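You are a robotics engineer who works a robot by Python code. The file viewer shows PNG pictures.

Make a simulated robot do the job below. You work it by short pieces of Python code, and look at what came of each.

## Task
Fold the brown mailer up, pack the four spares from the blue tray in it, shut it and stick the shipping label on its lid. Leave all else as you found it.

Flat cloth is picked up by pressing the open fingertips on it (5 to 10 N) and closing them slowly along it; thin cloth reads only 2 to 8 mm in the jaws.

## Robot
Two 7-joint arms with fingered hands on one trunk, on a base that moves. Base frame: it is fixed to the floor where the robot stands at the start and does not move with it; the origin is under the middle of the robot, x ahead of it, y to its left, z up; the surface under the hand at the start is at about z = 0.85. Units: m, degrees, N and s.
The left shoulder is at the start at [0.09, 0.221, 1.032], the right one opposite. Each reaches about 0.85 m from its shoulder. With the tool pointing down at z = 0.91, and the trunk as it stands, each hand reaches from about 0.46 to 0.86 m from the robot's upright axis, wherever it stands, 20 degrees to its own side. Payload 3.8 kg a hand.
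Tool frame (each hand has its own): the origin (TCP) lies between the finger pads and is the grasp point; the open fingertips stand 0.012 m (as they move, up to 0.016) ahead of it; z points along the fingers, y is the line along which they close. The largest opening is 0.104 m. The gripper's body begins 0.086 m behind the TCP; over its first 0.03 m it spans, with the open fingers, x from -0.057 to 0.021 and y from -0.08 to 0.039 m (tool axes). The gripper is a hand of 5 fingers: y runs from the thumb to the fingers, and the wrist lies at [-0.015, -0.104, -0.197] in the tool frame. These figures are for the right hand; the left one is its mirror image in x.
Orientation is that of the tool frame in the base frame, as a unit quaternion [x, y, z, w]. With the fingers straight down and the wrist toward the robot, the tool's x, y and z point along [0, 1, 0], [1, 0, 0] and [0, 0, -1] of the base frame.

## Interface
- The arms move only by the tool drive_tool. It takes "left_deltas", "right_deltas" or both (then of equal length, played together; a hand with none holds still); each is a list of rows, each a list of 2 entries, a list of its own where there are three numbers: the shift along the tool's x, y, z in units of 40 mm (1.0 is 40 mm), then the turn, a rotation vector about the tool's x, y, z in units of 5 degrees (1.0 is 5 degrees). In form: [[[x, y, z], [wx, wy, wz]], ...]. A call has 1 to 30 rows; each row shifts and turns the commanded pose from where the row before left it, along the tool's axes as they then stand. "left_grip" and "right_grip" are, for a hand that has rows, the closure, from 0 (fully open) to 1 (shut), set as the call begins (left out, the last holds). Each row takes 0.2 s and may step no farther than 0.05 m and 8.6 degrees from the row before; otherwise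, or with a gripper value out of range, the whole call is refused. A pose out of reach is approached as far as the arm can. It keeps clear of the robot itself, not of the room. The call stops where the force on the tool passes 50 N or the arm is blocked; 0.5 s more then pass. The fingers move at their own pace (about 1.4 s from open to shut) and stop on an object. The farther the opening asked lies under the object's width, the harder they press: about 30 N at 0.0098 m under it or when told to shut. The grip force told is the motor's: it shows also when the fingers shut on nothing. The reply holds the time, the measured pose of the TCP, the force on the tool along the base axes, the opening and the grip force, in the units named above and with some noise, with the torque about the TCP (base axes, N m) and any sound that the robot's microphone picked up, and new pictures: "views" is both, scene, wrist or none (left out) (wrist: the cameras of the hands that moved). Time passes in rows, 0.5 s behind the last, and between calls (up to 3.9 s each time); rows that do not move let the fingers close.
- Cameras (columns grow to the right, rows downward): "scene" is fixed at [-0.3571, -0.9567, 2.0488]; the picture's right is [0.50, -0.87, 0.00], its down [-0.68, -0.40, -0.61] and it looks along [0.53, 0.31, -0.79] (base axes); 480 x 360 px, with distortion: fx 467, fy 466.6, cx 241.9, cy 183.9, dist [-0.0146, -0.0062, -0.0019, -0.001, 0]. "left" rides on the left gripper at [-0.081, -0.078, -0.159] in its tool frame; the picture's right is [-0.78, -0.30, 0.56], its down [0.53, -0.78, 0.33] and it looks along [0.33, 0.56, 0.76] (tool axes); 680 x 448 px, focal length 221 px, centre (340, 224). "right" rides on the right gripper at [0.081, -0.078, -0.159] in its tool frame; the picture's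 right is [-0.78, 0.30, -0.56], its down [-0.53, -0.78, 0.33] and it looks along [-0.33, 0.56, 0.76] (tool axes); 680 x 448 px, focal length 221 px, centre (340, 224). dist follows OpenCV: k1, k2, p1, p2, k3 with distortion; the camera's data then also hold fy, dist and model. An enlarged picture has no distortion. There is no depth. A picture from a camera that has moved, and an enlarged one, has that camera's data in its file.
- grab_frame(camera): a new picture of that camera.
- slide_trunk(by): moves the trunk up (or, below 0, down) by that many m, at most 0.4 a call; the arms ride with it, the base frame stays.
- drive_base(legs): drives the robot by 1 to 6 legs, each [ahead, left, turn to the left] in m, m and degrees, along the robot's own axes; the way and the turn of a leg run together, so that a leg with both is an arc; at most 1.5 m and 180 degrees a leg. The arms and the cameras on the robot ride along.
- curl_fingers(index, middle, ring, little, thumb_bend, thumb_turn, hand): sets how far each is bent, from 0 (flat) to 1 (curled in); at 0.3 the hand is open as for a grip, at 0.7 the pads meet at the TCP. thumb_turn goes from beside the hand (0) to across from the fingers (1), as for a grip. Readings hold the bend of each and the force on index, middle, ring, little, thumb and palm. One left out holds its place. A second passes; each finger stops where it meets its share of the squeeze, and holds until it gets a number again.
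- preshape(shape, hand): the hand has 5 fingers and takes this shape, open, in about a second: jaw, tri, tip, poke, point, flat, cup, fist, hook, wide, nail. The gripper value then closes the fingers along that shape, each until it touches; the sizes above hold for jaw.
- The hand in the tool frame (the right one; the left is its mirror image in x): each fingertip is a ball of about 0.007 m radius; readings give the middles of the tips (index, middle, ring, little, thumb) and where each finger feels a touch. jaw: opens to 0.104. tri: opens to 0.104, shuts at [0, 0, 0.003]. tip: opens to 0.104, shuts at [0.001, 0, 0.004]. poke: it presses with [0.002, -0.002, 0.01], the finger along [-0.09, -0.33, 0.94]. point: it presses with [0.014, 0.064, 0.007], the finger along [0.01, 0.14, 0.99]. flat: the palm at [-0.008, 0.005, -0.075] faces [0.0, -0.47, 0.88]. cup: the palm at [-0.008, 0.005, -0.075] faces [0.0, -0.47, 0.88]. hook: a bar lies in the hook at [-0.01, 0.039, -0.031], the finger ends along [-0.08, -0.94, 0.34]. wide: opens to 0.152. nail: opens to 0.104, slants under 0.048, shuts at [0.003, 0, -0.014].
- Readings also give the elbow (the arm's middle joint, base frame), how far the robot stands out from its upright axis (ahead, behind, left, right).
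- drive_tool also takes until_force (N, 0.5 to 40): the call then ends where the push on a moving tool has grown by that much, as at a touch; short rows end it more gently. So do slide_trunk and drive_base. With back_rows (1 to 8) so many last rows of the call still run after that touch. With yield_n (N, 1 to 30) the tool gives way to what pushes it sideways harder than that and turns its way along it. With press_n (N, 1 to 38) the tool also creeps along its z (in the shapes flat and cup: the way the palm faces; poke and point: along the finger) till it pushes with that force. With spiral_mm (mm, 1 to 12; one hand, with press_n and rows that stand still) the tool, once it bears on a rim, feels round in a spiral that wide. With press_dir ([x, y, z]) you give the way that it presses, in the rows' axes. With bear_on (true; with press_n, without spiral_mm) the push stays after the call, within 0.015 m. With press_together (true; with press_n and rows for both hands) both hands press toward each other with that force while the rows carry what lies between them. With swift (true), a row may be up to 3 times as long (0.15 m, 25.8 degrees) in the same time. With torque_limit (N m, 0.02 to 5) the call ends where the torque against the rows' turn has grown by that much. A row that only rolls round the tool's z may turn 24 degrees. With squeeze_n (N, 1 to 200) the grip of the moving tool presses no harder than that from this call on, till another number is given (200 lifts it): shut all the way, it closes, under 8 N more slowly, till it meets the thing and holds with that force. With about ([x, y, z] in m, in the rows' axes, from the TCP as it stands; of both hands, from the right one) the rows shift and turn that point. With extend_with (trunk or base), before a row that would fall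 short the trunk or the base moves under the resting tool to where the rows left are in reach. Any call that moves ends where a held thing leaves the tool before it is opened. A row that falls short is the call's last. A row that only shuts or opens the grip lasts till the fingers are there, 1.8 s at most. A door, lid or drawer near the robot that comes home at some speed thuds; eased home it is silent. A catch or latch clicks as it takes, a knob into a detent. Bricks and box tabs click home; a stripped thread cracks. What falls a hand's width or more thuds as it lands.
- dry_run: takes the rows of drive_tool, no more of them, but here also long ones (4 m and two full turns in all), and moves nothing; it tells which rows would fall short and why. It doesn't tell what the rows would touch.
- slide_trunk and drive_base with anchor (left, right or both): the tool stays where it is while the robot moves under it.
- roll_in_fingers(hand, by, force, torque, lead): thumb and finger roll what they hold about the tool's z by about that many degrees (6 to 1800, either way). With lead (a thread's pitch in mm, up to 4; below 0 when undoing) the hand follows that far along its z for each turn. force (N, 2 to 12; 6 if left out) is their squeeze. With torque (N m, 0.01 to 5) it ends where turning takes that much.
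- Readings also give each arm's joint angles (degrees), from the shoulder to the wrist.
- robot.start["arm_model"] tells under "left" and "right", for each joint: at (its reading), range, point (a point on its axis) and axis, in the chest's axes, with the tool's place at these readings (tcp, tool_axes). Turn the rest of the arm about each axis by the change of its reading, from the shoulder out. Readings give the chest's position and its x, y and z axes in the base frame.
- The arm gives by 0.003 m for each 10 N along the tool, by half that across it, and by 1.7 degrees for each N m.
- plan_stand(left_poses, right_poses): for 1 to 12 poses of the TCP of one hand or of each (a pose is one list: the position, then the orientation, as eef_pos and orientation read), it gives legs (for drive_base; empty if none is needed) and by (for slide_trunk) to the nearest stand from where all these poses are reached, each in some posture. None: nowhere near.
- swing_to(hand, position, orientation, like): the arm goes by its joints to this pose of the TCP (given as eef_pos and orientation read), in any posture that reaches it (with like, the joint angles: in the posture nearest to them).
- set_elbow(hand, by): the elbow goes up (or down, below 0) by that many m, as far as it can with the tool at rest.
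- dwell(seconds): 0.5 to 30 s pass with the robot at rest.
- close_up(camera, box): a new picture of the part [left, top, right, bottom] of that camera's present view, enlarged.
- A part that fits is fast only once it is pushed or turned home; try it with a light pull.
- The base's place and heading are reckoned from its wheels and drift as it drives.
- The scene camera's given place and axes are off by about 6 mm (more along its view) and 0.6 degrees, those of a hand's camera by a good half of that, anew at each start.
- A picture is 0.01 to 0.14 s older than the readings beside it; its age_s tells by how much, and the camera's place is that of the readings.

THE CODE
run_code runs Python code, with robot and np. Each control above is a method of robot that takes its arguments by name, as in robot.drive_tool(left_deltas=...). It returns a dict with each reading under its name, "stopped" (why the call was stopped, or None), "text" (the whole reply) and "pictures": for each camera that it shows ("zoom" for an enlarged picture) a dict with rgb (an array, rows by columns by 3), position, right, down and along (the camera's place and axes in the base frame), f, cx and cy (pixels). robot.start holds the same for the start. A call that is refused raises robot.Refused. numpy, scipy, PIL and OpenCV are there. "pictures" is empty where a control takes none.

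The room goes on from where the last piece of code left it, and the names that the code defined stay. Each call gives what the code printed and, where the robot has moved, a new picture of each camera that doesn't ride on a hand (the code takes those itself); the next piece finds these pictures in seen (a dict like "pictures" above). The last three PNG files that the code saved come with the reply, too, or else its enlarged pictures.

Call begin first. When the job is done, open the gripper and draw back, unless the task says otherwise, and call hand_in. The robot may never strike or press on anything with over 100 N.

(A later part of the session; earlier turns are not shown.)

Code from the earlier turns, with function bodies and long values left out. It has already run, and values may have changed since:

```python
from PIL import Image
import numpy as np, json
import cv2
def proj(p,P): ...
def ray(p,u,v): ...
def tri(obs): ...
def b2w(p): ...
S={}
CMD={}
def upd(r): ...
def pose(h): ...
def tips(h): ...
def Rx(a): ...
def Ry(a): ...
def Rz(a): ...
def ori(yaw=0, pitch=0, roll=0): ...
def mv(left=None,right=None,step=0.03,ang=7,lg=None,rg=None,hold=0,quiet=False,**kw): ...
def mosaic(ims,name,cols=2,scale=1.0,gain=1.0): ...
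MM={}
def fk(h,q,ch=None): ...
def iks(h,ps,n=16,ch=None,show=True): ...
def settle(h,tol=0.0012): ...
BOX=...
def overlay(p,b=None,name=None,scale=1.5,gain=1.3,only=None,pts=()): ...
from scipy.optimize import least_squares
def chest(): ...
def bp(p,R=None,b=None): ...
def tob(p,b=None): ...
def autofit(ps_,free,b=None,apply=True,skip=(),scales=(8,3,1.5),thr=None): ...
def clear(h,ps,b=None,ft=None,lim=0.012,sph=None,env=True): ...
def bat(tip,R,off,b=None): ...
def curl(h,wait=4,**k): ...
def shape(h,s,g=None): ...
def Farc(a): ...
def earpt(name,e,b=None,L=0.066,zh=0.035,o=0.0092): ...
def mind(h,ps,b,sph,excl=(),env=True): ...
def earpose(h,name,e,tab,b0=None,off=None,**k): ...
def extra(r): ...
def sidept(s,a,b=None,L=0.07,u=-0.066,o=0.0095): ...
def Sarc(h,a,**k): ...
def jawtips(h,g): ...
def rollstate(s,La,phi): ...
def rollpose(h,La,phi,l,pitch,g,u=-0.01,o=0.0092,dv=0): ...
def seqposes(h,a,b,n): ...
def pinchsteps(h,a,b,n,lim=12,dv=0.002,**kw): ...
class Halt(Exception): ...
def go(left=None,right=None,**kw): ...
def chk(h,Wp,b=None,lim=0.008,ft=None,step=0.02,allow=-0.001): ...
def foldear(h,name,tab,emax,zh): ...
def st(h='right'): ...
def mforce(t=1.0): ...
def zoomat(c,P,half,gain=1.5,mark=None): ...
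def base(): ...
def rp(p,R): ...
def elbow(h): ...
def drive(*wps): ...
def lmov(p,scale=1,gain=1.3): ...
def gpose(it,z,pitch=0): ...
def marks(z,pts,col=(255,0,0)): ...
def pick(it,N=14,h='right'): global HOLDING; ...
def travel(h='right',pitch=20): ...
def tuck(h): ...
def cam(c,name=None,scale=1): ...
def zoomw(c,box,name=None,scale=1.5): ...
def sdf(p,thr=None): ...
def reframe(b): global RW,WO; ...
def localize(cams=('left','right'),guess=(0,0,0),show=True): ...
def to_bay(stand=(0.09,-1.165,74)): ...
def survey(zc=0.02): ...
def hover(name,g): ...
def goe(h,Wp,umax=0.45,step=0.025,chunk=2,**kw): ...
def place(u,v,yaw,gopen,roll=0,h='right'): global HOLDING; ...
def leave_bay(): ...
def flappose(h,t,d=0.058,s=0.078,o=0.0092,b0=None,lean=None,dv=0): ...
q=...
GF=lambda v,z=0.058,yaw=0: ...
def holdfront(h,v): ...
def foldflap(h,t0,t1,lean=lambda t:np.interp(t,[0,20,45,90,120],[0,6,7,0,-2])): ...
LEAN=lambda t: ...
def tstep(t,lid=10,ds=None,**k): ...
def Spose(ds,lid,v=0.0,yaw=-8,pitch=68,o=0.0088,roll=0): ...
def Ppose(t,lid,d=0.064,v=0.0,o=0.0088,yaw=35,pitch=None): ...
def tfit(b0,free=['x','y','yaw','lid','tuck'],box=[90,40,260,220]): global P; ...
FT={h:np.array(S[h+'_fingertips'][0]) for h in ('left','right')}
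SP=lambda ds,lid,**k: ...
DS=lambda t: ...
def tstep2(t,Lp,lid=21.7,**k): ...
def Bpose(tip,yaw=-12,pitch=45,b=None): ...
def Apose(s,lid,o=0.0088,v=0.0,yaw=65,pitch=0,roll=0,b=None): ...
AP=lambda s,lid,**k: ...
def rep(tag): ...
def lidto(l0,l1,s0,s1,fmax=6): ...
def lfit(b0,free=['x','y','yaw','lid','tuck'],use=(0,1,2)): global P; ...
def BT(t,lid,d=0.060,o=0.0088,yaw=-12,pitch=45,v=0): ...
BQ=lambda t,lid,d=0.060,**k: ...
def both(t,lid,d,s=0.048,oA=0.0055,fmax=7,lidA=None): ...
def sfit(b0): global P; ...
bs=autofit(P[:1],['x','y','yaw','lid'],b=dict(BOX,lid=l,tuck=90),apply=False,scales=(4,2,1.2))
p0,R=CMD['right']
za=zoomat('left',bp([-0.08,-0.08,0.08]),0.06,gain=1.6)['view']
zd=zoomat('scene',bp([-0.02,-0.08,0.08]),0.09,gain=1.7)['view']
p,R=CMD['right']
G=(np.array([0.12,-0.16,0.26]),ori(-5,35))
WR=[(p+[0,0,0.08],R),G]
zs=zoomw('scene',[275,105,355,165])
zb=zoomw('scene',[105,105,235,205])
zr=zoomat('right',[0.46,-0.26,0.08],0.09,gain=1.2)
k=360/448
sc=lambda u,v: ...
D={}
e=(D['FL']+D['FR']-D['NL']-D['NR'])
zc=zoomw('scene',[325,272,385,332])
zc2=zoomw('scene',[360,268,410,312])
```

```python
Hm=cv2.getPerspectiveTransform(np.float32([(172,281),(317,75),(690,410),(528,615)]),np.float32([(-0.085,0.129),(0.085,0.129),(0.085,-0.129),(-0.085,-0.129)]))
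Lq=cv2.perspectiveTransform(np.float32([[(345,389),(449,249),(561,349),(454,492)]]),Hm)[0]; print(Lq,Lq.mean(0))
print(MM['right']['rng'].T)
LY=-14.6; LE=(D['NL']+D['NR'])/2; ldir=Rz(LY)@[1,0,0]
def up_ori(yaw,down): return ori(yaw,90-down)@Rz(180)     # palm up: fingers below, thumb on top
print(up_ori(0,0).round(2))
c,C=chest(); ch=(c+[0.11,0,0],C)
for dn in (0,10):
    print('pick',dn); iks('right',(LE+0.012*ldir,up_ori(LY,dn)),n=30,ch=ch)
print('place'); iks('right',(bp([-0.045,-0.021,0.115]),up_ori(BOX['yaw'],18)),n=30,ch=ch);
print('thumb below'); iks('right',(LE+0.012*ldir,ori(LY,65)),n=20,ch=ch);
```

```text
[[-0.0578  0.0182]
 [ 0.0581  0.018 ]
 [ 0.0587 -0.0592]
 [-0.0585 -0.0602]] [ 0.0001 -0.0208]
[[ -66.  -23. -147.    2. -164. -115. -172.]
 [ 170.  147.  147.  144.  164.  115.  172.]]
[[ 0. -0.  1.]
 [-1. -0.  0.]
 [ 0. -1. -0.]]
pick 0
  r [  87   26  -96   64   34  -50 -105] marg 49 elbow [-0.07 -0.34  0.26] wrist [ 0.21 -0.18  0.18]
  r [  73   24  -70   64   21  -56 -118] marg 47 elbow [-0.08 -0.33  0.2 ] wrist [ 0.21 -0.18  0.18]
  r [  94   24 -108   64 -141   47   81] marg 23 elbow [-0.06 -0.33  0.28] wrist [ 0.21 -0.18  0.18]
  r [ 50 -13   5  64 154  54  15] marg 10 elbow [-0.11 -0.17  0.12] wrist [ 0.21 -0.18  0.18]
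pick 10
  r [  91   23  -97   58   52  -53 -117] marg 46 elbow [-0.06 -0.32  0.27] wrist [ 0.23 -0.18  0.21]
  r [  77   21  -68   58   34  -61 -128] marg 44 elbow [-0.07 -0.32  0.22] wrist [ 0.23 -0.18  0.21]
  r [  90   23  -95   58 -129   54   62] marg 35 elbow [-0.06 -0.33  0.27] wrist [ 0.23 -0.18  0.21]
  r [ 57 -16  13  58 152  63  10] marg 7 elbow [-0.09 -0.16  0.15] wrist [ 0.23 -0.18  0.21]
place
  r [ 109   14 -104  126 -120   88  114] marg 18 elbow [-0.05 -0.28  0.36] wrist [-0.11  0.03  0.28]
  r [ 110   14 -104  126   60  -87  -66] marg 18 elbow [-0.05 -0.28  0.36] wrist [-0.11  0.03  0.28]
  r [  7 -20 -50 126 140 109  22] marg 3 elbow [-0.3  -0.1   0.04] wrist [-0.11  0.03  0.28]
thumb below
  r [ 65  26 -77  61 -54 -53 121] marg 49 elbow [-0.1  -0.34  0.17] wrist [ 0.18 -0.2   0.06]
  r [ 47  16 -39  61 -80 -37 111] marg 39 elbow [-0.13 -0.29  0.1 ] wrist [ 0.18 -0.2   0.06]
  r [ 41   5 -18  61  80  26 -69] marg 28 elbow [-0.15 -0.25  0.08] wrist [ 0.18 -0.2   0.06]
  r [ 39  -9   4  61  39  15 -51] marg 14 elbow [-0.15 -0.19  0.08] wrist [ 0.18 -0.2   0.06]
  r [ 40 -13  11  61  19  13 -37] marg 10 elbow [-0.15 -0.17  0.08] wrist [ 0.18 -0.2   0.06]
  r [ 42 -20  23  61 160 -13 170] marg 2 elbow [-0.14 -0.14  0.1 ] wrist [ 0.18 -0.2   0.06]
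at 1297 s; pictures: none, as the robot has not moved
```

```python
p,R=CMD['left']
WL=[(p+[0.0,0.03,0.09],R),(np.array([-0.02,0.22,0.24]),ori(-30,35)),(np.array([-0.02,0.27,0.25]),ori(-45,20))]
assert chk('left',WL); go(left=WL)
shape('right','tri',0.65)
q=np.array(S['right_joint angles']); WR=[]
for q7 in np.linspace(q[6],-100,9)[1:]:
    pp,RR,_,_=fk('right',np.r_[q[:6],q7],chest()); WR.append((pp,RR))
print(WR[-1][0],WR[-1][1].round(2))
WR.append((np.array([0.13,-0.17,0.24]),up_ori(LY,5)))
assert chk('right',WR,lim=0.03); go(right=WR,ang=8)
print(b2w(S['left_elbow']),b2w(S['right_elbow']))
```

```text
left wrist dist 0.174..0.349
left 7 left hand would fall short: row 2, 3, 4, 5, 6, 7 (row 2: joint 4 at its end (1 is at the shoulder); short by 0.008 m and 0.0 degrees; another posture of the arm reaches the last pose; with extend_with the robot looks for a place from which the rows are in reach)
Traceback (most recent call last):
  File "code164", line 4, in <module>
    assert chk('left',WL); go(left=WL)
           ~~~^^^^^^^^^^^
AssertionError
at 1297 s; pictures: scene
```

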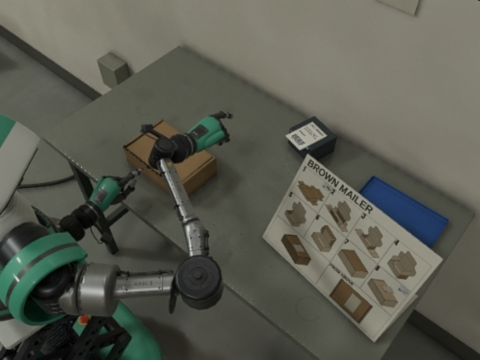

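```python
p,R=CMD['left']; print(p)
WL=[(p+[0.01,0.0,0.05],R),(np.array([0.03,0.06,0.17]),ori(0,45)),(np.array([0.06,0.18,0.23]),ori(-25,28)),(np.array([-0.01,0.27,0.25]),ori(-50,15))]
assert chk('left',WL); go(left=WL)
shape('right','tri',0.65)
q=np.array(S['right_joint angles']); WR=[]
for q7 in np.linspace(q[6],-100,9)[1:]:
    pp,RR,_,_=fk('right',np.r_[q[:6],q7],chest()); WR.append((pp,RR))
print(WR[-1][0],WR[-1][1].round(2))
WR.append((np.array([0.13,-0.17,0.24]),up_ori(LY,5)))
assert chk('right',WR,lim=0.03); go(right=WR,ang=8)
print(b2w(S['left_elbow']),b2w(S['right_elbow']))
```

```text
[-0.0677  0.0442  0.0442]
left wrist dist 0.266..0.377
left 8 every row is in reach
L p [-0.0089  0.2718  0.2507] err [1.1 1.8 0.7] 0.4deg F [-0.6 -0.1 -0.7] w 0.0000 gf 0.0 ff [0.0, 0.1, 0.0, 0.1, 0.1, 0.0] q [30, 56, 16, 116, 93, -89, -17]
right tri [[0.009, 0.0251, 0.0051], [-0.0088, 0.0254, 0.0041], [-0.025, -0.0066, -0.0545], [-0.036, -0.0079, -0.0608], [0.0003, -0.0261, 0.0034]]
[ 0.1377 -0.1952  0.3257] [[-0.12  0.33  0.94]
 [-0.99  0.02 -0.13]
 [-0.07 -0.94  0.32]]
right wrist dist 0.371..0.412
right 18 every row is in reach
R p [ 0.1292 -0.1704  0.2393] err [-0.8 -0.4 -0.7] 0.3deg F [-0.2  0.6  0.9] w 0.0345 gf 0.1 ff [0.1, 0.0, 0.0, 0.1, 0.1, 0.0] q [130, 34, -119, 109, 63, -69, -87]
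[-0.3108  0.4612  0.1778] [-0.2272 -0.3732  0.4389]
at 1314 s; pictures: scene
```

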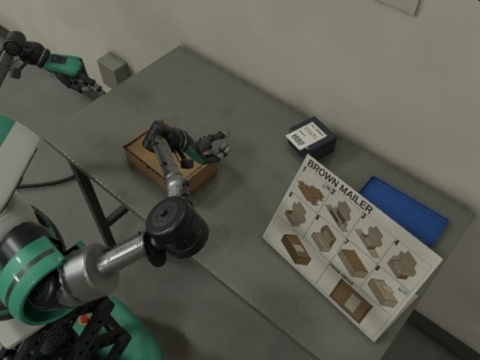

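```python
b0=base(); drive((b0[0]+0.11,b0[1]-0.007,b0[2]))
Ps=zoomw('scene',[100,90,250,220]); Pr=cam('right'); Pl=cam('left')
bs=autofit([Ps],['x','y','yaw'],b=dict(BOX),apply=False,scales=(4,2,1.2))
zr=zoomat('right',[0.44,-0.25,0.07],0.08,gain=1.2)
bl=autofit([Pl],['x','y','yaw'],b=dict(BOX),apply=False,scales=(8,3,1.2))
mosaic([overlay(Ps,bs,scale=448/Ps['rgb'].shape[0]),marks(zr,[D[k] for k in ('NL','NR','FL','FR')]),overlay(Pl,bl,scale=1),overlay(Pr,scale=1)],'o1.png',cols=2)
```

```text
base [-0.3629 -0.0052 -3.5291]
{'x': 0.0874, 'y': 0.0339, 'yaw': -1.3} inl 0.72 239
{'x': 0.0882, 'y': 0.0291, 'yaw': -1.5} inl 0.98 245
at 1316 s; pictures: scene, o1.png
```

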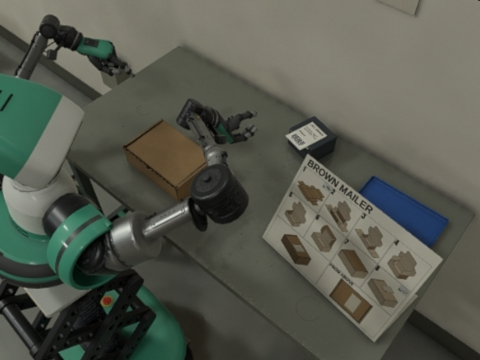

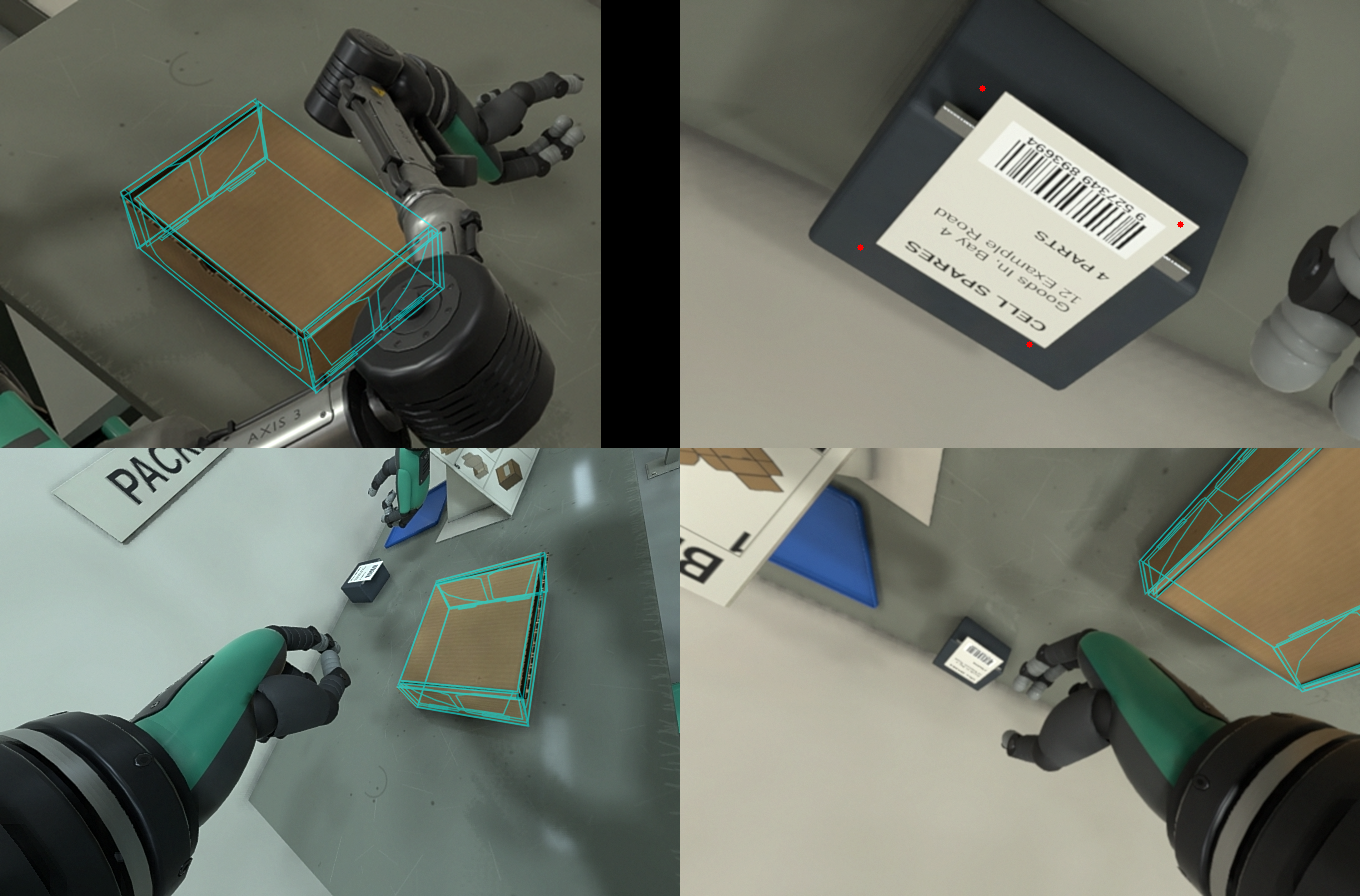

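```python
BOX.update(bs)
zr1=zr
LE=(D['NL']+D['NR'])/2+Rz(LY)@[0,0.0045,0]; LE[2]=0.0748
RL=up_ori(LY,0)
WR=[(LE-0.06*ldir+[0,0,0.07],up_ori(LY,3)),(LE-0.04*ldir,RL)]
assert chk('right',WR,lim=0.03); go(right=WR,step=0.02)
zr2=zoomat('right',LE+0.01*ldir,0.075,gain=1.2); zs2=zoomw('scene',[245,100,345,175])
tp=tips('right')
mosaic([marks(zr2,[D[k] for k in ('NL','NR','FL','FR')]+[tp[0],tp[1],tp[4]]),overlay(zs2,scale=448/360,pts=[tp[0],tp[1],tp[4]])],'o1.png',cols=2)
```

```text
right wrist dist 0.420..0.510
   10 / 11 table:middle1 19(index1 28)
right 3 every row is in reach
R p [ 0.3487 -0.2234  0.0754] err [ 0.3 -0.7  0.6] 0.3deg F [-0.6 -0.2 -0.9] w 0.0345 gf 0.0 ff [0.1, 0.0, 0.1, 0.0, 0.0, 0.1] q [105, 26, -123, 81, 40, -51, -81]
at 1319 s; pictures: scene, o1.png
```

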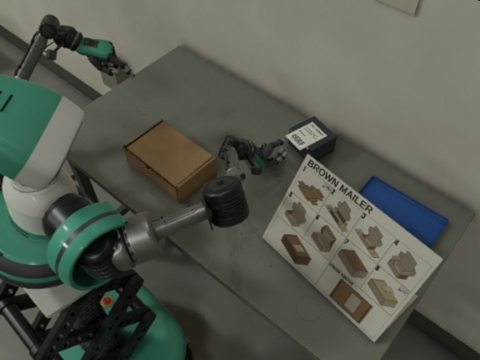

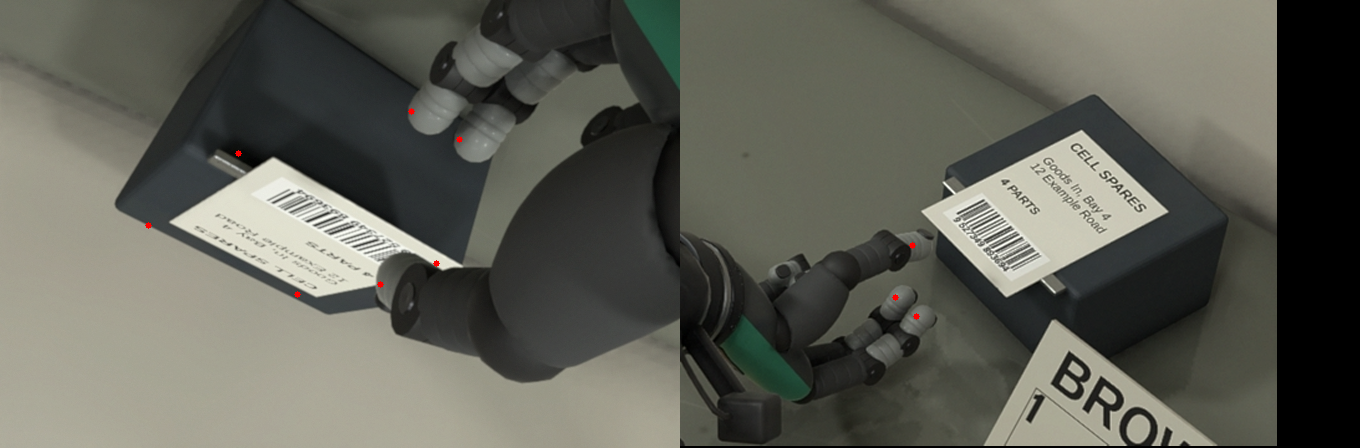

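```python
def shifted(z,obs,k=1.0):
    z=dict(z); e=[]
    for X,(u,v) in obs:
        d=ray(z,(u+0.5)*k-0.5,(v+0.5)*k-0.5); w=X-z['position']; e.append(w-d*(w@d))
    e=np.mean(e,0); z['position']=z['position']+e; print('cam shift',e); return z,e
zr2c,e2=shifted(zr2,[(tp[0],(430,113)),(tp[1],(474,142))])
RCAM=pose('right')[1].T@e2; print('in tool',RCAM)
zs2c,es=shifted(zs2,[(tp[0],(241,317)),(tp[1],(221,297)),(tp[4],(238,246))],k=360/448)
zr1c=dict(zr1); zr1c['position']=zr1['position']+up_ori(LY,5)@RCAM
for nm,a,b_,c_ in (('NR',(327,297),(274,157),(324,92)),('FR',(488,212),(170,222),(196,242)),('FL',(402,130),(318,297),(365,348)),('NL',(242,210),None,(519,227))):
    X,r=tri([(zs2c,*sc(*a)),(zr1c,*c_)]+([(zr2c,*b_)] if b_ else [])); D[nm]=X; print(nm,X,r,'tool',(X-pose('right')[0])@pose('right')[1])
```

```text
cam shift [ 0.0016 -0.0048  0.0008]
in tool [ 0.0042 -0.0009  0.0027]
cam shift [-0.0017  0.0021 -0.0002]
NR [ 0.3758 -0.2709  0.0738] [0.0002 0.002  0.0018] tool [0.0391 0.0014 0.0383]
FR [ 0.4859 -0.3007  0.0744] [0.0003 0.0019 0.0016] tool [0.0401 0.0003 0.1523]
FL [ 0.5063 -0.2267  0.0742] [0.0006 0.002  0.0017] tool [-0.0366  0.0006  0.1533]
NL [ 0.3925 -0.1986  0.0775] [0.0009 0.0009] tool [-0.0351 -0.0022  0.0361]
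at 1319 s; pictures: none, as the robot has not moved
```

```python
p,R=pose('right'); G=(p+R@[0.0015,0.0005,0.0448],RL)
r=mv(right=[G],step=0.01,until_force=3); settle('right')
za=zoomat('right',G[0]+0.01*ldir,0.06,gain=1.2); zsa=zoomw('scene',[265,105,345,165])
F0=mforce(0.6)
if not r['stopped']:
    mv(right=[G],rg=1,squeeze_n=10,hold=8); print(S['right_fingertips'],S['right_touch']); rep('pinched')
zb=zoomat('right',G[0]+0.01*ldir,0.06,gain=1.2); zsb=zoomw('scene',[265,105,345,165])
up=lambda z,g=1.3:cv2.resize(np.clip(z['rgb']*g,0,255).astype(np.uint8),None,fx=448/z['rgb'].shape[0],fy=448/z['rgb'].shape[0],interpolation=cv2.INTER_CUBIC)
mosaic([za['view'],up(zsa),zb['view'],up(zsb)],'o1.png',cols=2)
```

```text
R p [ 0.3907 -0.2348  0.0751] err [-1.   1.4  0.4] 0.4deg F [-0.7  0.2 -0.6] w 0.0345 gf 0.0 ff [0.0, 0.0, 0.0, 0.0, 0.0, 0.0] q [102, 21, -122, 67, 45, -45, -89]
R p [ 0.3926 -0.2361  0.0739] err [ 1.   0.1 -0.8] 0.4deg F [ 0.7 -0.6  0.1] w 0.0001 gf 10.0 ff [4.8, 4.7, 0.0, 0.1, 9.1, 0.0] q [102, 22, -122, 67, 44, -44, -89]
[[0.0089, 0.0031, 0.0039], [-0.0077, 0.0033, 0.0043], [-0.0247, -0.0056, -0.0641], [-0.0372, -0.0062, -0.07], [0.0004, -0.0074, 0.003]] [[0.0082, -0.0016, 0.0037], [-0.0081, -0.0009, 0.0039], None, None, [-0.0006, -0.0014, 0.003]]
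pinched L [-0.4 -0.2  0.2] R [ 1.   0.4 -0.3] [0.1, 0.0, 0.0, 0.0, 0.0, 0.0] [4.8, 4.8, 0.0, 0.0, 9.1, 0.0]
at 1326 s; pictures: scene, o1.png
```

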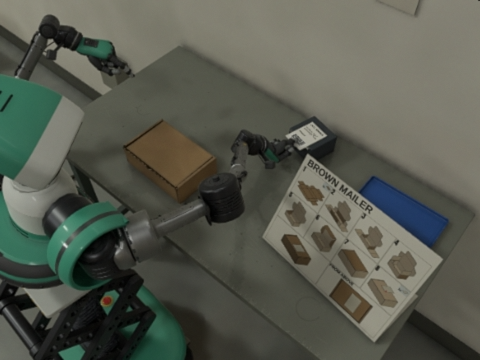

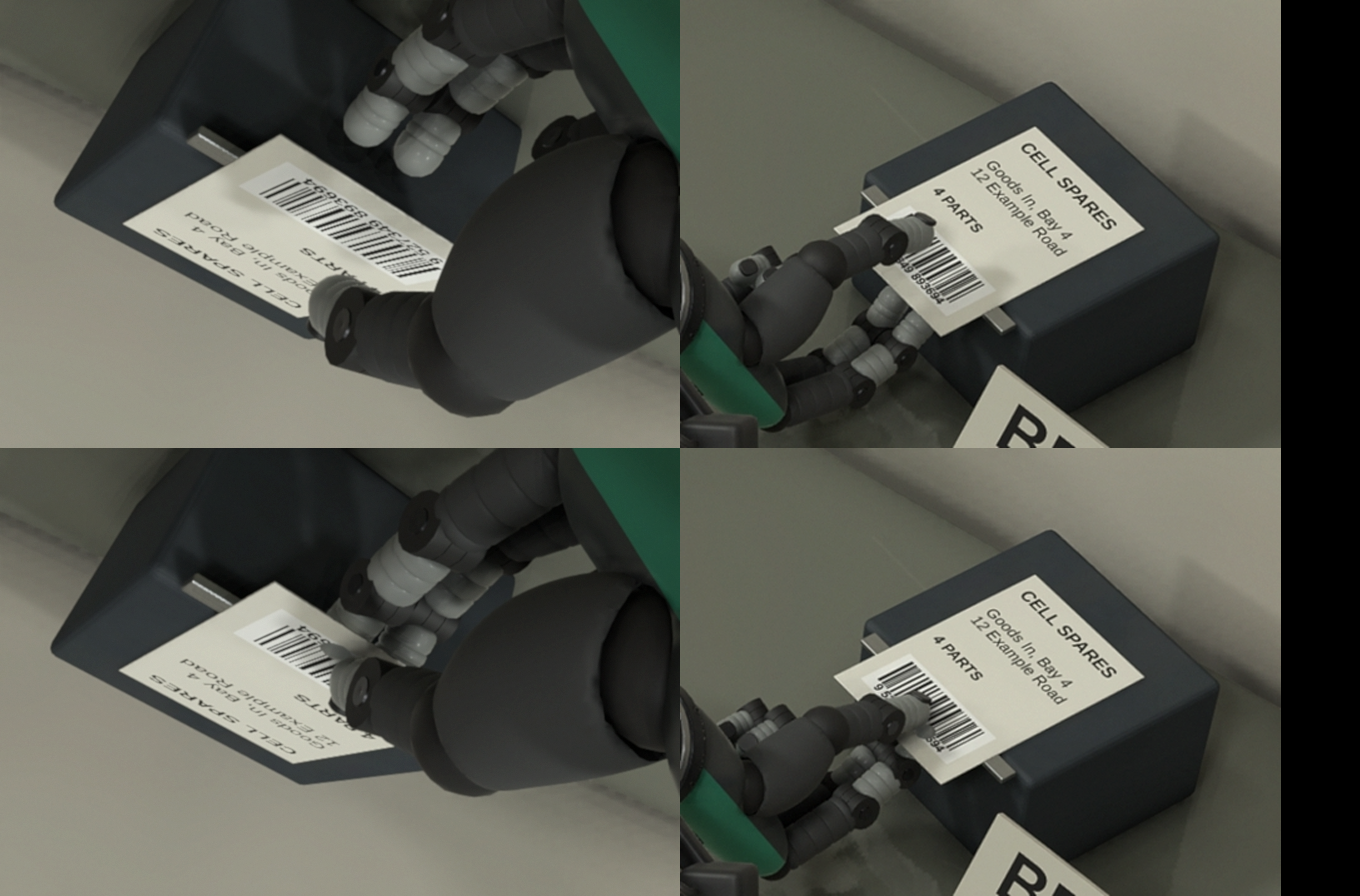

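```python
HOLDING=True
p0=CMD['right'][0].copy()
for k,(bk,upz) in enumerate(((0.002,0.001),(0.005,0.002),(0.009,0.004),(0.015,0.007))):
    r=mv(right=[(p0-bk*ldir+[0,0,upz],RL)],step=0.003,quiet=True)
    if rep(bk)>8 or r['stopped']: break
print(S['right_touch'])
zb=zoomat('right',G[0]+0.03*ldir,0.08,gain=1.2); zsb=zoomw('scene',[265,105,345,165]); zl=zoomat('left',G[0]+0.04*ldir,0.09,gain=1.1)
mosaic([zb['view'],up(zsb),zl['view']],'o1.png',cols=2)
```

```text
0.002 L [-0.1 -0.4  0.2] R [-0.1  0.3  0.1] [0.0, 0.0, 0.0, 0.0, 0.0, 0.0] [4.6, 4.8, 0.1, 0.0, 9.2, 0.1]
0.005 L [-0.1  0.1  0.4] R [-0.1  0.5 -0.4] [0.0, 0.1, 0.0, 0.0, 0.0, 0.0] [4.7, 4.7, 0.0, 0.0, 9.2, 0.0]
0.009 L [-0.  0. -0.] R [ 0.3 -0.1 -0.1] [0.1, 0.0, 0.0, 0.0, 0.0, 0.1] [4.6, 5.2, 0.1, 0.0, 9.9, 0.0]
0.015 L [-0.2 -0.3  0.1] R [-0.2  0.  -0.2] [0.0, 0.1, 0.0, 0.0, 0.0, 0.0] [4.6, 5.2, 0.1, 0.0, 9.8, 0.1]
[[0.0092, -0.0025, 0.0038], [-0.0079, -0.0025, 0.0043], None, None, [0.0003, -0.0024, 0.003]]
at 1331 s; pictures: scene, o1.png
```

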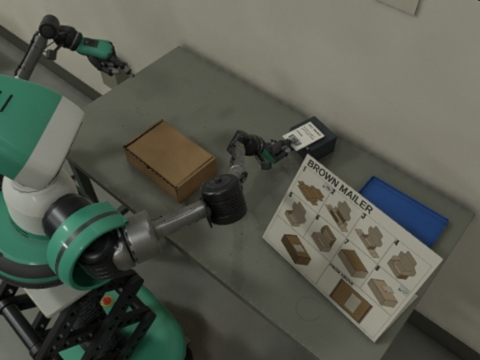

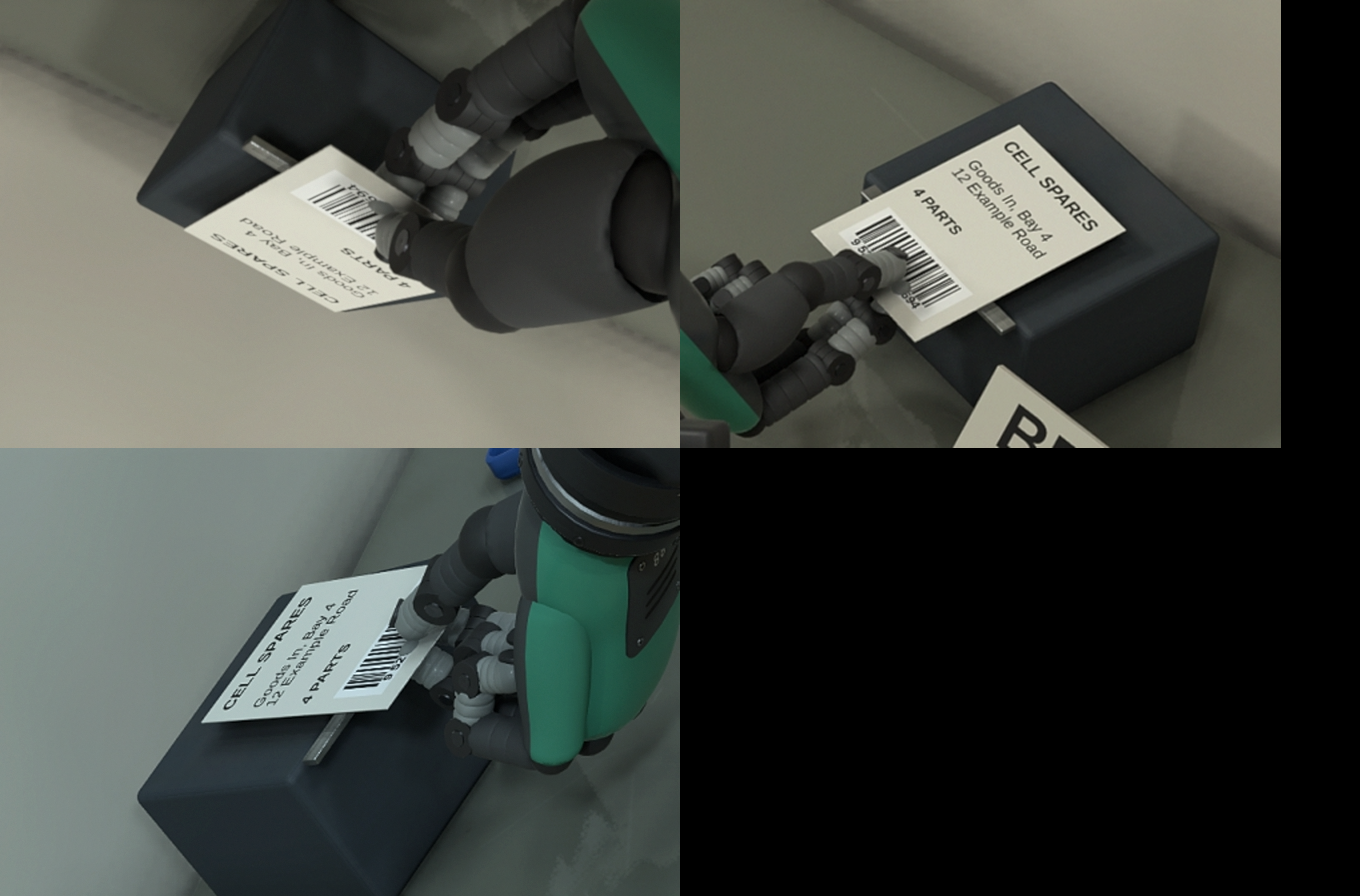

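```python
p=CMD['right'][0]
WR=[(p-0.02*ldir+[0,0,0.03],RL),(p-0.10*ldir+[0,0.02,0.085],up_ori(-12,3)),(np.array([0.13,-0.08,0.17]),up_ori(-5,8)),(bp([-0.047,-0.021,0.16]),up_ori(BOX['yaw'],12))]
assert chk('right',WR,lim=0.02)
go(right=WR,step=0.015,ang=3)
print(S['right_touch'],S['right_fingertips'])
c_=bp([0,-0.021,0.14])
zr=zoomat('right',c_,0.1,gain=1.2); zl=zoomat('left',c_,0.12,gain=1.2); zs=zoomw('scene',[115,105,225,200])
mosaic([zr['view'],up(zs),zl['view']],'o1.png',cols=2)
```

```text
right wrist dist 0.324..0.524
right 8 every row is in reach
R p [0.0384 0.0129 0.159 ] err [-1.6 -1.1 -1. ] 0.5deg F [-0.4 -0.3  0. ] w 0.0001 gf 10.2 ff [4.0, 5.1, 0.1, 0.0, 9.0, 0.1] q [121, 11, -104, 128, 65, -86, -62]
[[0.0091, -0.0007, 0.004], [-0.0084, -0.0022, 0.0037], None, None, [0.0003, -0.0017, 0.0036]] [[0.0092, 0.0034, 0.0048], [-0.0077, 0.0026, 0.0039], [-0.0245, -0.0034, -0.0659], [-0.0367, -0.0054, -0.0709], [0.0004, -0.0074, 0.003]]
at 1339 s; pictures: scene, o1.png
```

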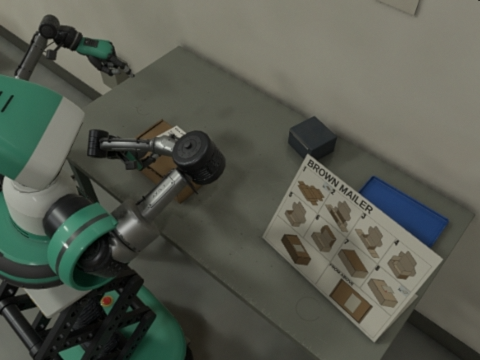

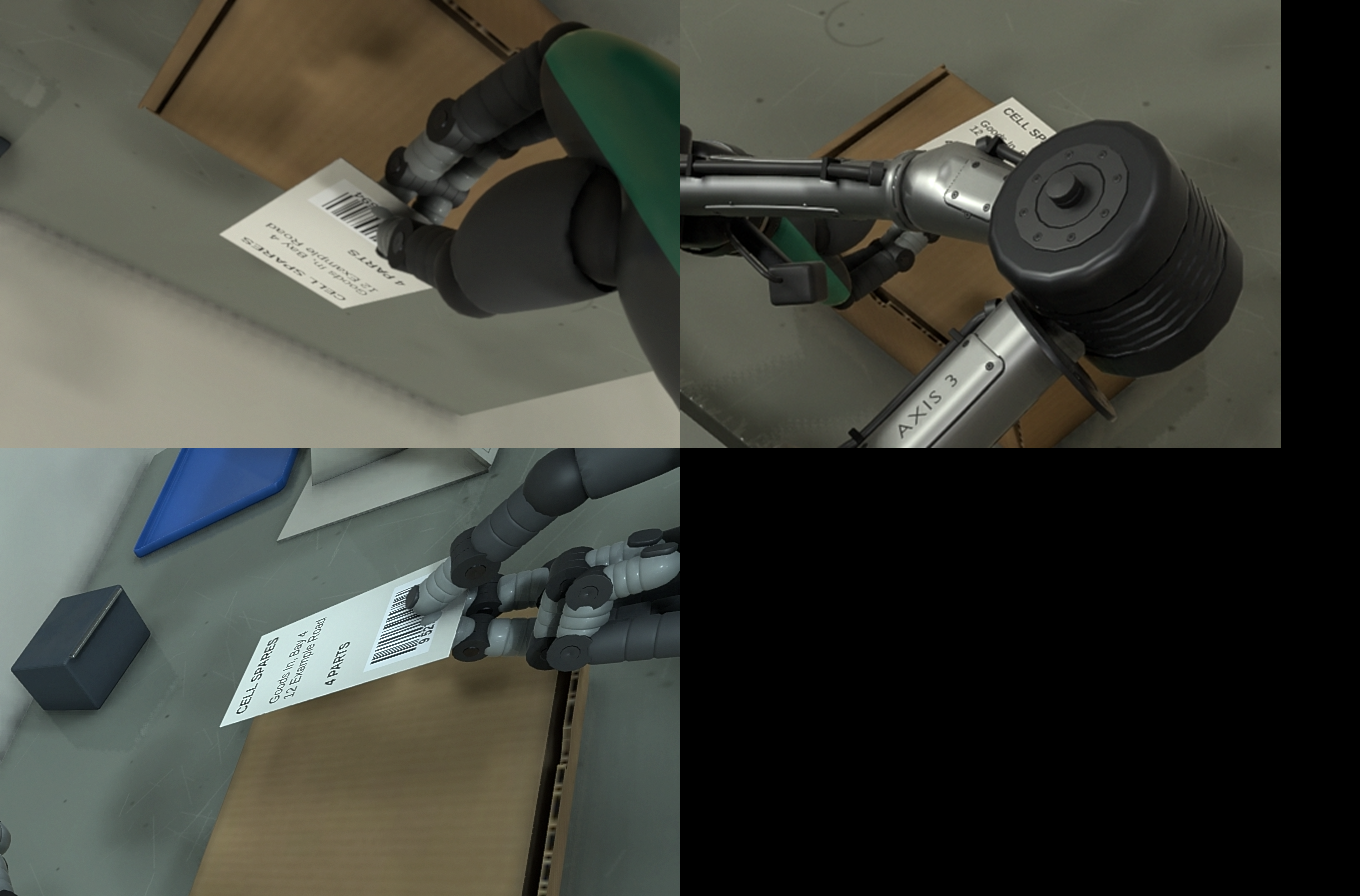

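```python
def rc(z): z=dict(z); z['position']=z['position']+pose('right')[1]@RCAM; return z
zrc=rc(zr); p,R=pose('right'); LT={}
for nm,a,b_ in (('NR',(341,158),(447,110)),('FR',(219,234),(262,187)),('FL',(345,309),(220,278))):
    X,r=tri([(zrc,*a),(zl,*b_)]); LT[nm]=(X-p)@R; print(nm,X,r,'tool',LT[nm],'box',tob(X))
# single-view fit of the known rectangle in the right camera, pinch plane through the touch point
def lab(x): 
    Rl=Rx(x[2])@Ry(x[3])@Rz(x[4]); return np.array([x[0],-0.0018,0.004])+(np.array([[0.038,0,0],[0.038,0,0.115],[-0.038,0,0.115],[-0.038,0,0]])-[0,0,x[1]])@Rl.T
s=least_squares(lambda x:np.r_[(proj(zrc,p+lab(x)[:3]@R.T)-[(341,158),(219,234),(345,309)]).ravel(),0.3*(proj(zl,p+lab(x)@R.T)-[(447,110),(262,187),(220,278),(452,208)]).ravel()],[0,0.011,0,0,0],x_scale=[0.001,0.001,1,1,1]); print(s.x,s.fun.round(1)); LAB=lab(s.x); print(LAB)
Pr=rc(cam('right')); Pl=cam('left')
br=autofit([Pr],['x','y','yaw'],b=dict(BOX),apply=False,scales=(4,2,1.2)); bl=autofit([Pl],['x','y','yaw'],b=dict(BOX),apply=False,scales=(4,2,1.2))
mosaic([overlay(Pr,br,scale=1),overlay(Pl,bl,scale=1)],'o1.png',cols=2)
def Lplace(dn,h,xf=0.0575,yc=-0.021):
    R=up_ori(BOX['yaw'],dn); far=(LAB[1]+LAB[2])/2; return (bp([xf,yc,h])-R@far,R)
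for dn in (8,12,16,20,25):
    ps=Lplace(dn,0.0828); print(dn,tob(ps[0]),clear('right',ps,lim=0.02))
```

```text
NR [ 0.0368 -0.0232  0.1587] [0.0046 0.0046] tool [ 0.0362  0.0005 -0.001 ] box [-0.0494 -0.0583  0.1587]
FR [ 0.1378 -0.0297  0.1457] [0.0006 0.0006] tool [ 0.0411 -0.0084  0.1006] box [ 0.0518 -0.0625  0.1457]
FL [0.1416 0.0464 0.149 ] [0.0007 0.0007] tool [-0.035  -0.0121  0.1025] box [0.0539 0.0136 0.149 ]
[-0.0006  0.0125  3.7124  1.0653  2.8046] [-1.1 -0.5  1.3  1.1 -1.3 -0.4  8.6 -1.6 -1.7  2.5 -1.3  2.2 -3.   2.8]
[[ 0.0371  0.0009 -0.009 ]
 [ 0.0393 -0.0065  0.1057]
 [-0.0366 -0.0103  0.1069]
 [-0.0388 -0.0029 -0.0079]]
{'x': 0.0925, 'y': 0.0347, 'yaw': -1.6} inl 0.40 241
{'x': 0.0874, 'y': 0.0303, 'yaw': -0.9} inl 0.58 229
8 [-0.0489 -0.0197  0.0892] F:index1 -10(middle1 -8), lid:index2 -9(middle2 -9), tuck:index1 -8(middle1 -8)
12 [-0.0482 -0.0197  0.0966] lid:middle1 -9(index1 -3), tuck:middle1 -9(index1 -3), F:index1 -7(middle1 -7)
16 [-0.047  -0.0197  0.104 ] F:middle1 -7(index1 3), lid:middle1 -3(index1 6), tuck:middle1 -3(index1 7)
20 [-0.0453 -0.0197  0.1112] F:middle1 2(index1 13), lid:middle1 7(index2 15), tuck:middle1 7(index1 16)
25 [-0.0424 -0.0197  0.1201] F:middle1 15, lid:middle1 18, tuck:middle1 19
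at 1339 s; pictures: o1.png
```

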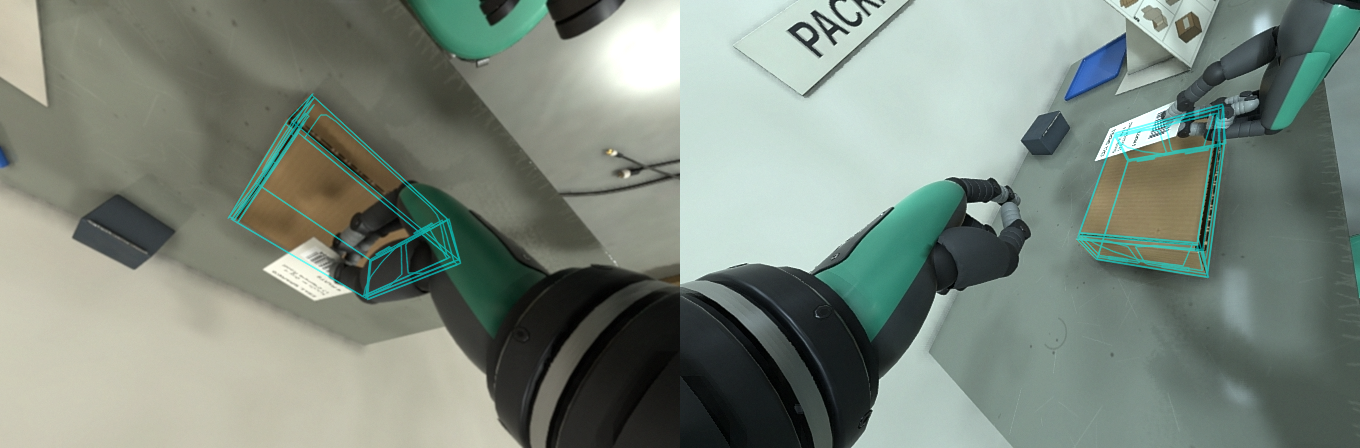

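```python
BOX.update(x=0.0885,y=0.033,yaw=-1.3)
def Lplace(dn,h,xf=0.0575,yc=-0.021):
    R=up_ori(BOX['yaw'],dn)@Ry(-1.0)@Rz(-2.8); far=(LAB[1]+LAB[2])/2; return (bp([xf,yc,h])-R@far,R)
ps=Lplace(23,0.0885); print(np.array([tob(ps[0]+ps[1]@c) for c in LAB]), clear('right',Lplace(23,0.084),lim=0.02))
FT['left']=np.array(S['left_fingertips'][0])
def LF(x,y,z,yaw=-55,pitch=0): return bat([x,y,z],ori(yaw,pitch),FT['left'])
WL=[LF(0.05,0.12,0.2,pitch=8),LF(0.05,0.04,0.15,pitch=5)]
assert chk('left',WL); go(left=WL)
assert chk('right',[ps],lim=0.008); go(right=[ps],step=0.008,ang=2)
def lview(name='o1.png'):
    global zr,zl,zs
    c_=bp([0,-0.021,0.09])
    zr=zoomat('right',c_,0.1,gain=1.3); zl=zoomat('left',c_,0.11,gain=1.3); zs=zoomw('scene',[115,105,225,200])
    T_=[bp([x,y,0.084+x*0.035-0.002]) for x,y in ((-0.0575,-0.059),(0.0575,-0.059),(0.0575,0.017),(-0.0575,0.017))]
    zrc=rc(zr); mosaic([marks(zrc,T_),overlay(zs,scale=448/360,pts=T_,only=['lid']),marks(zl,T_),np.clip(cam('left')['rgb']*1.3,0,255).astype(np.uint8)],name,cols=2)
lview()
```

```text
[[-0.051  -0.0592  0.1263]
 [ 0.0576 -0.059   0.0884]
 [ 0.0574  0.017   0.0886]
 [-0.0511  0.0168  0.1265]] F:middle1 11, lid:middle1 15, tuck:middle1 15
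left wrist dist 0.364..0.382
left 4 every row is in reach
L p [0.1166 0.1313 0.1449] err [1.  0.2 0.6] 0.4deg F [-0.7  0.3  0.3] w 0.0000 gf 0.1 ff [0.1, 0.0, 0.1, 0.0, 0.1, 0.0] q [41, 47, -18, 120, 74, -84, -9]
right wrist dist 0.336..0.348
right 1 every row is in reach
R p [0.0451 0.0128 0.1232] err [0.8 0.7 1. ] 0.4deg F [ 0.3 -0.5  0.6] w 0.0001 gf 10.2 ff [3.9, 5.1, 0.0, 0.0, 9.0, 0.1] q [116, 13, -104, 123, 71, -82, -71]
at 1344 s; pictures: scene, o1.png
```

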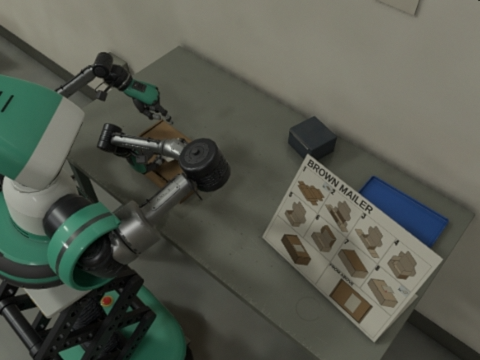

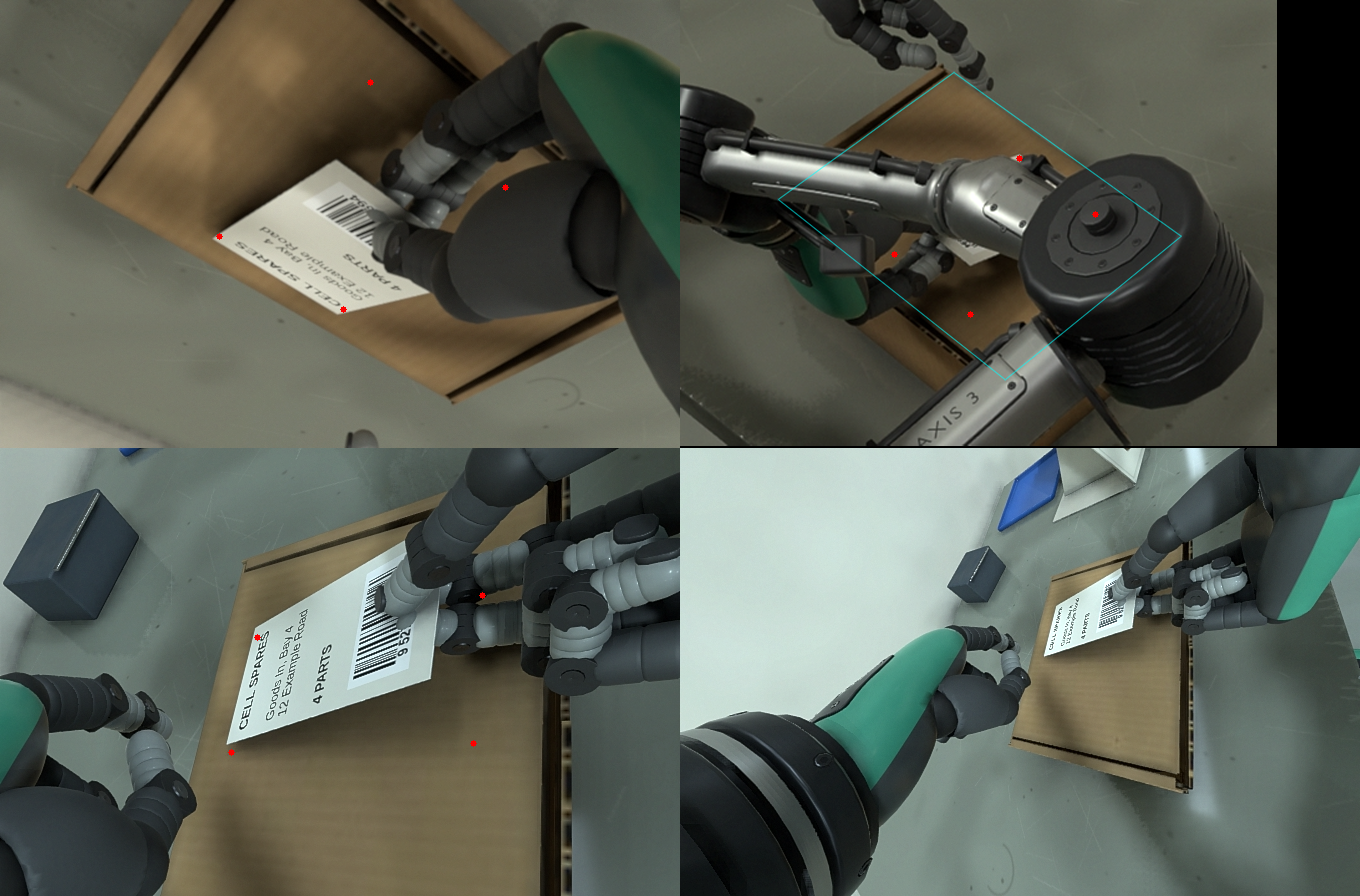

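```python
F0=mforce(0.6)
go(right=[Lplace(22,0.0825)],step=0.003,quiet=True); rep('touch')
HOLDING=False
mv(right=[CMD['right']],rg=0.9,hold=3); print(S['right_fingertips'],S['right_touch'])
print(clear('right',CMD['right'],lim=0.02))
lview('o0.png')
p0,R=CMD['right']; back=Rz(BOX['yaw'])@[-1,0,0]
r=mv(right=[(p0+0.008*back+[0,0,0.0015],R)],step=0.004,quiet=True); rep('back')
lview()
```

```text
touch L [ 0.6 -0.2 -0.2] R [ 0.1 -0.1 -0.2] [0.0, 0.1, 0.0, 0.0, 0.0, 0.1] [3.8, 5.1, 0.0, 0.0, 9.0, 0.0]
R p [0.0464 0.0124 0.1159] err [2.6 0.3 1.5] 0.3deg F [ 1.8 -2.7  8.6] w 0.0096 gf 0.0 ff [0.0, 7.6, 0.0, 0.1, 0.0, 0.1] q [116, 12, -106, 123, 70, -82, -70]
[[0.0082, 0.0124, 0.0048], [-0.0084, 0.0118, 0.0045], [-0.0252, -0.007, -0.0559], [-0.0373, -0.0074, -0.0617], [0.0005, -0.0128, 0.0026]] [None, [-0.0093, 0.0483, -0.0264], None, None, None]
F:middle1 1(index1 8), lid:middle1 4(index2 9), tuck:middle1 4(index1 10)
back L [0.9 0.1 0.2] R [0.4 0.4 1.8] [0.1, 0.0, 0.0, 0.0, 0.0, 0.0] [0.0, 0.6, 0.0, 0.1, 0.0, 0.1]
at 1350 s; pictures: scene, o0.png, o1.png
```

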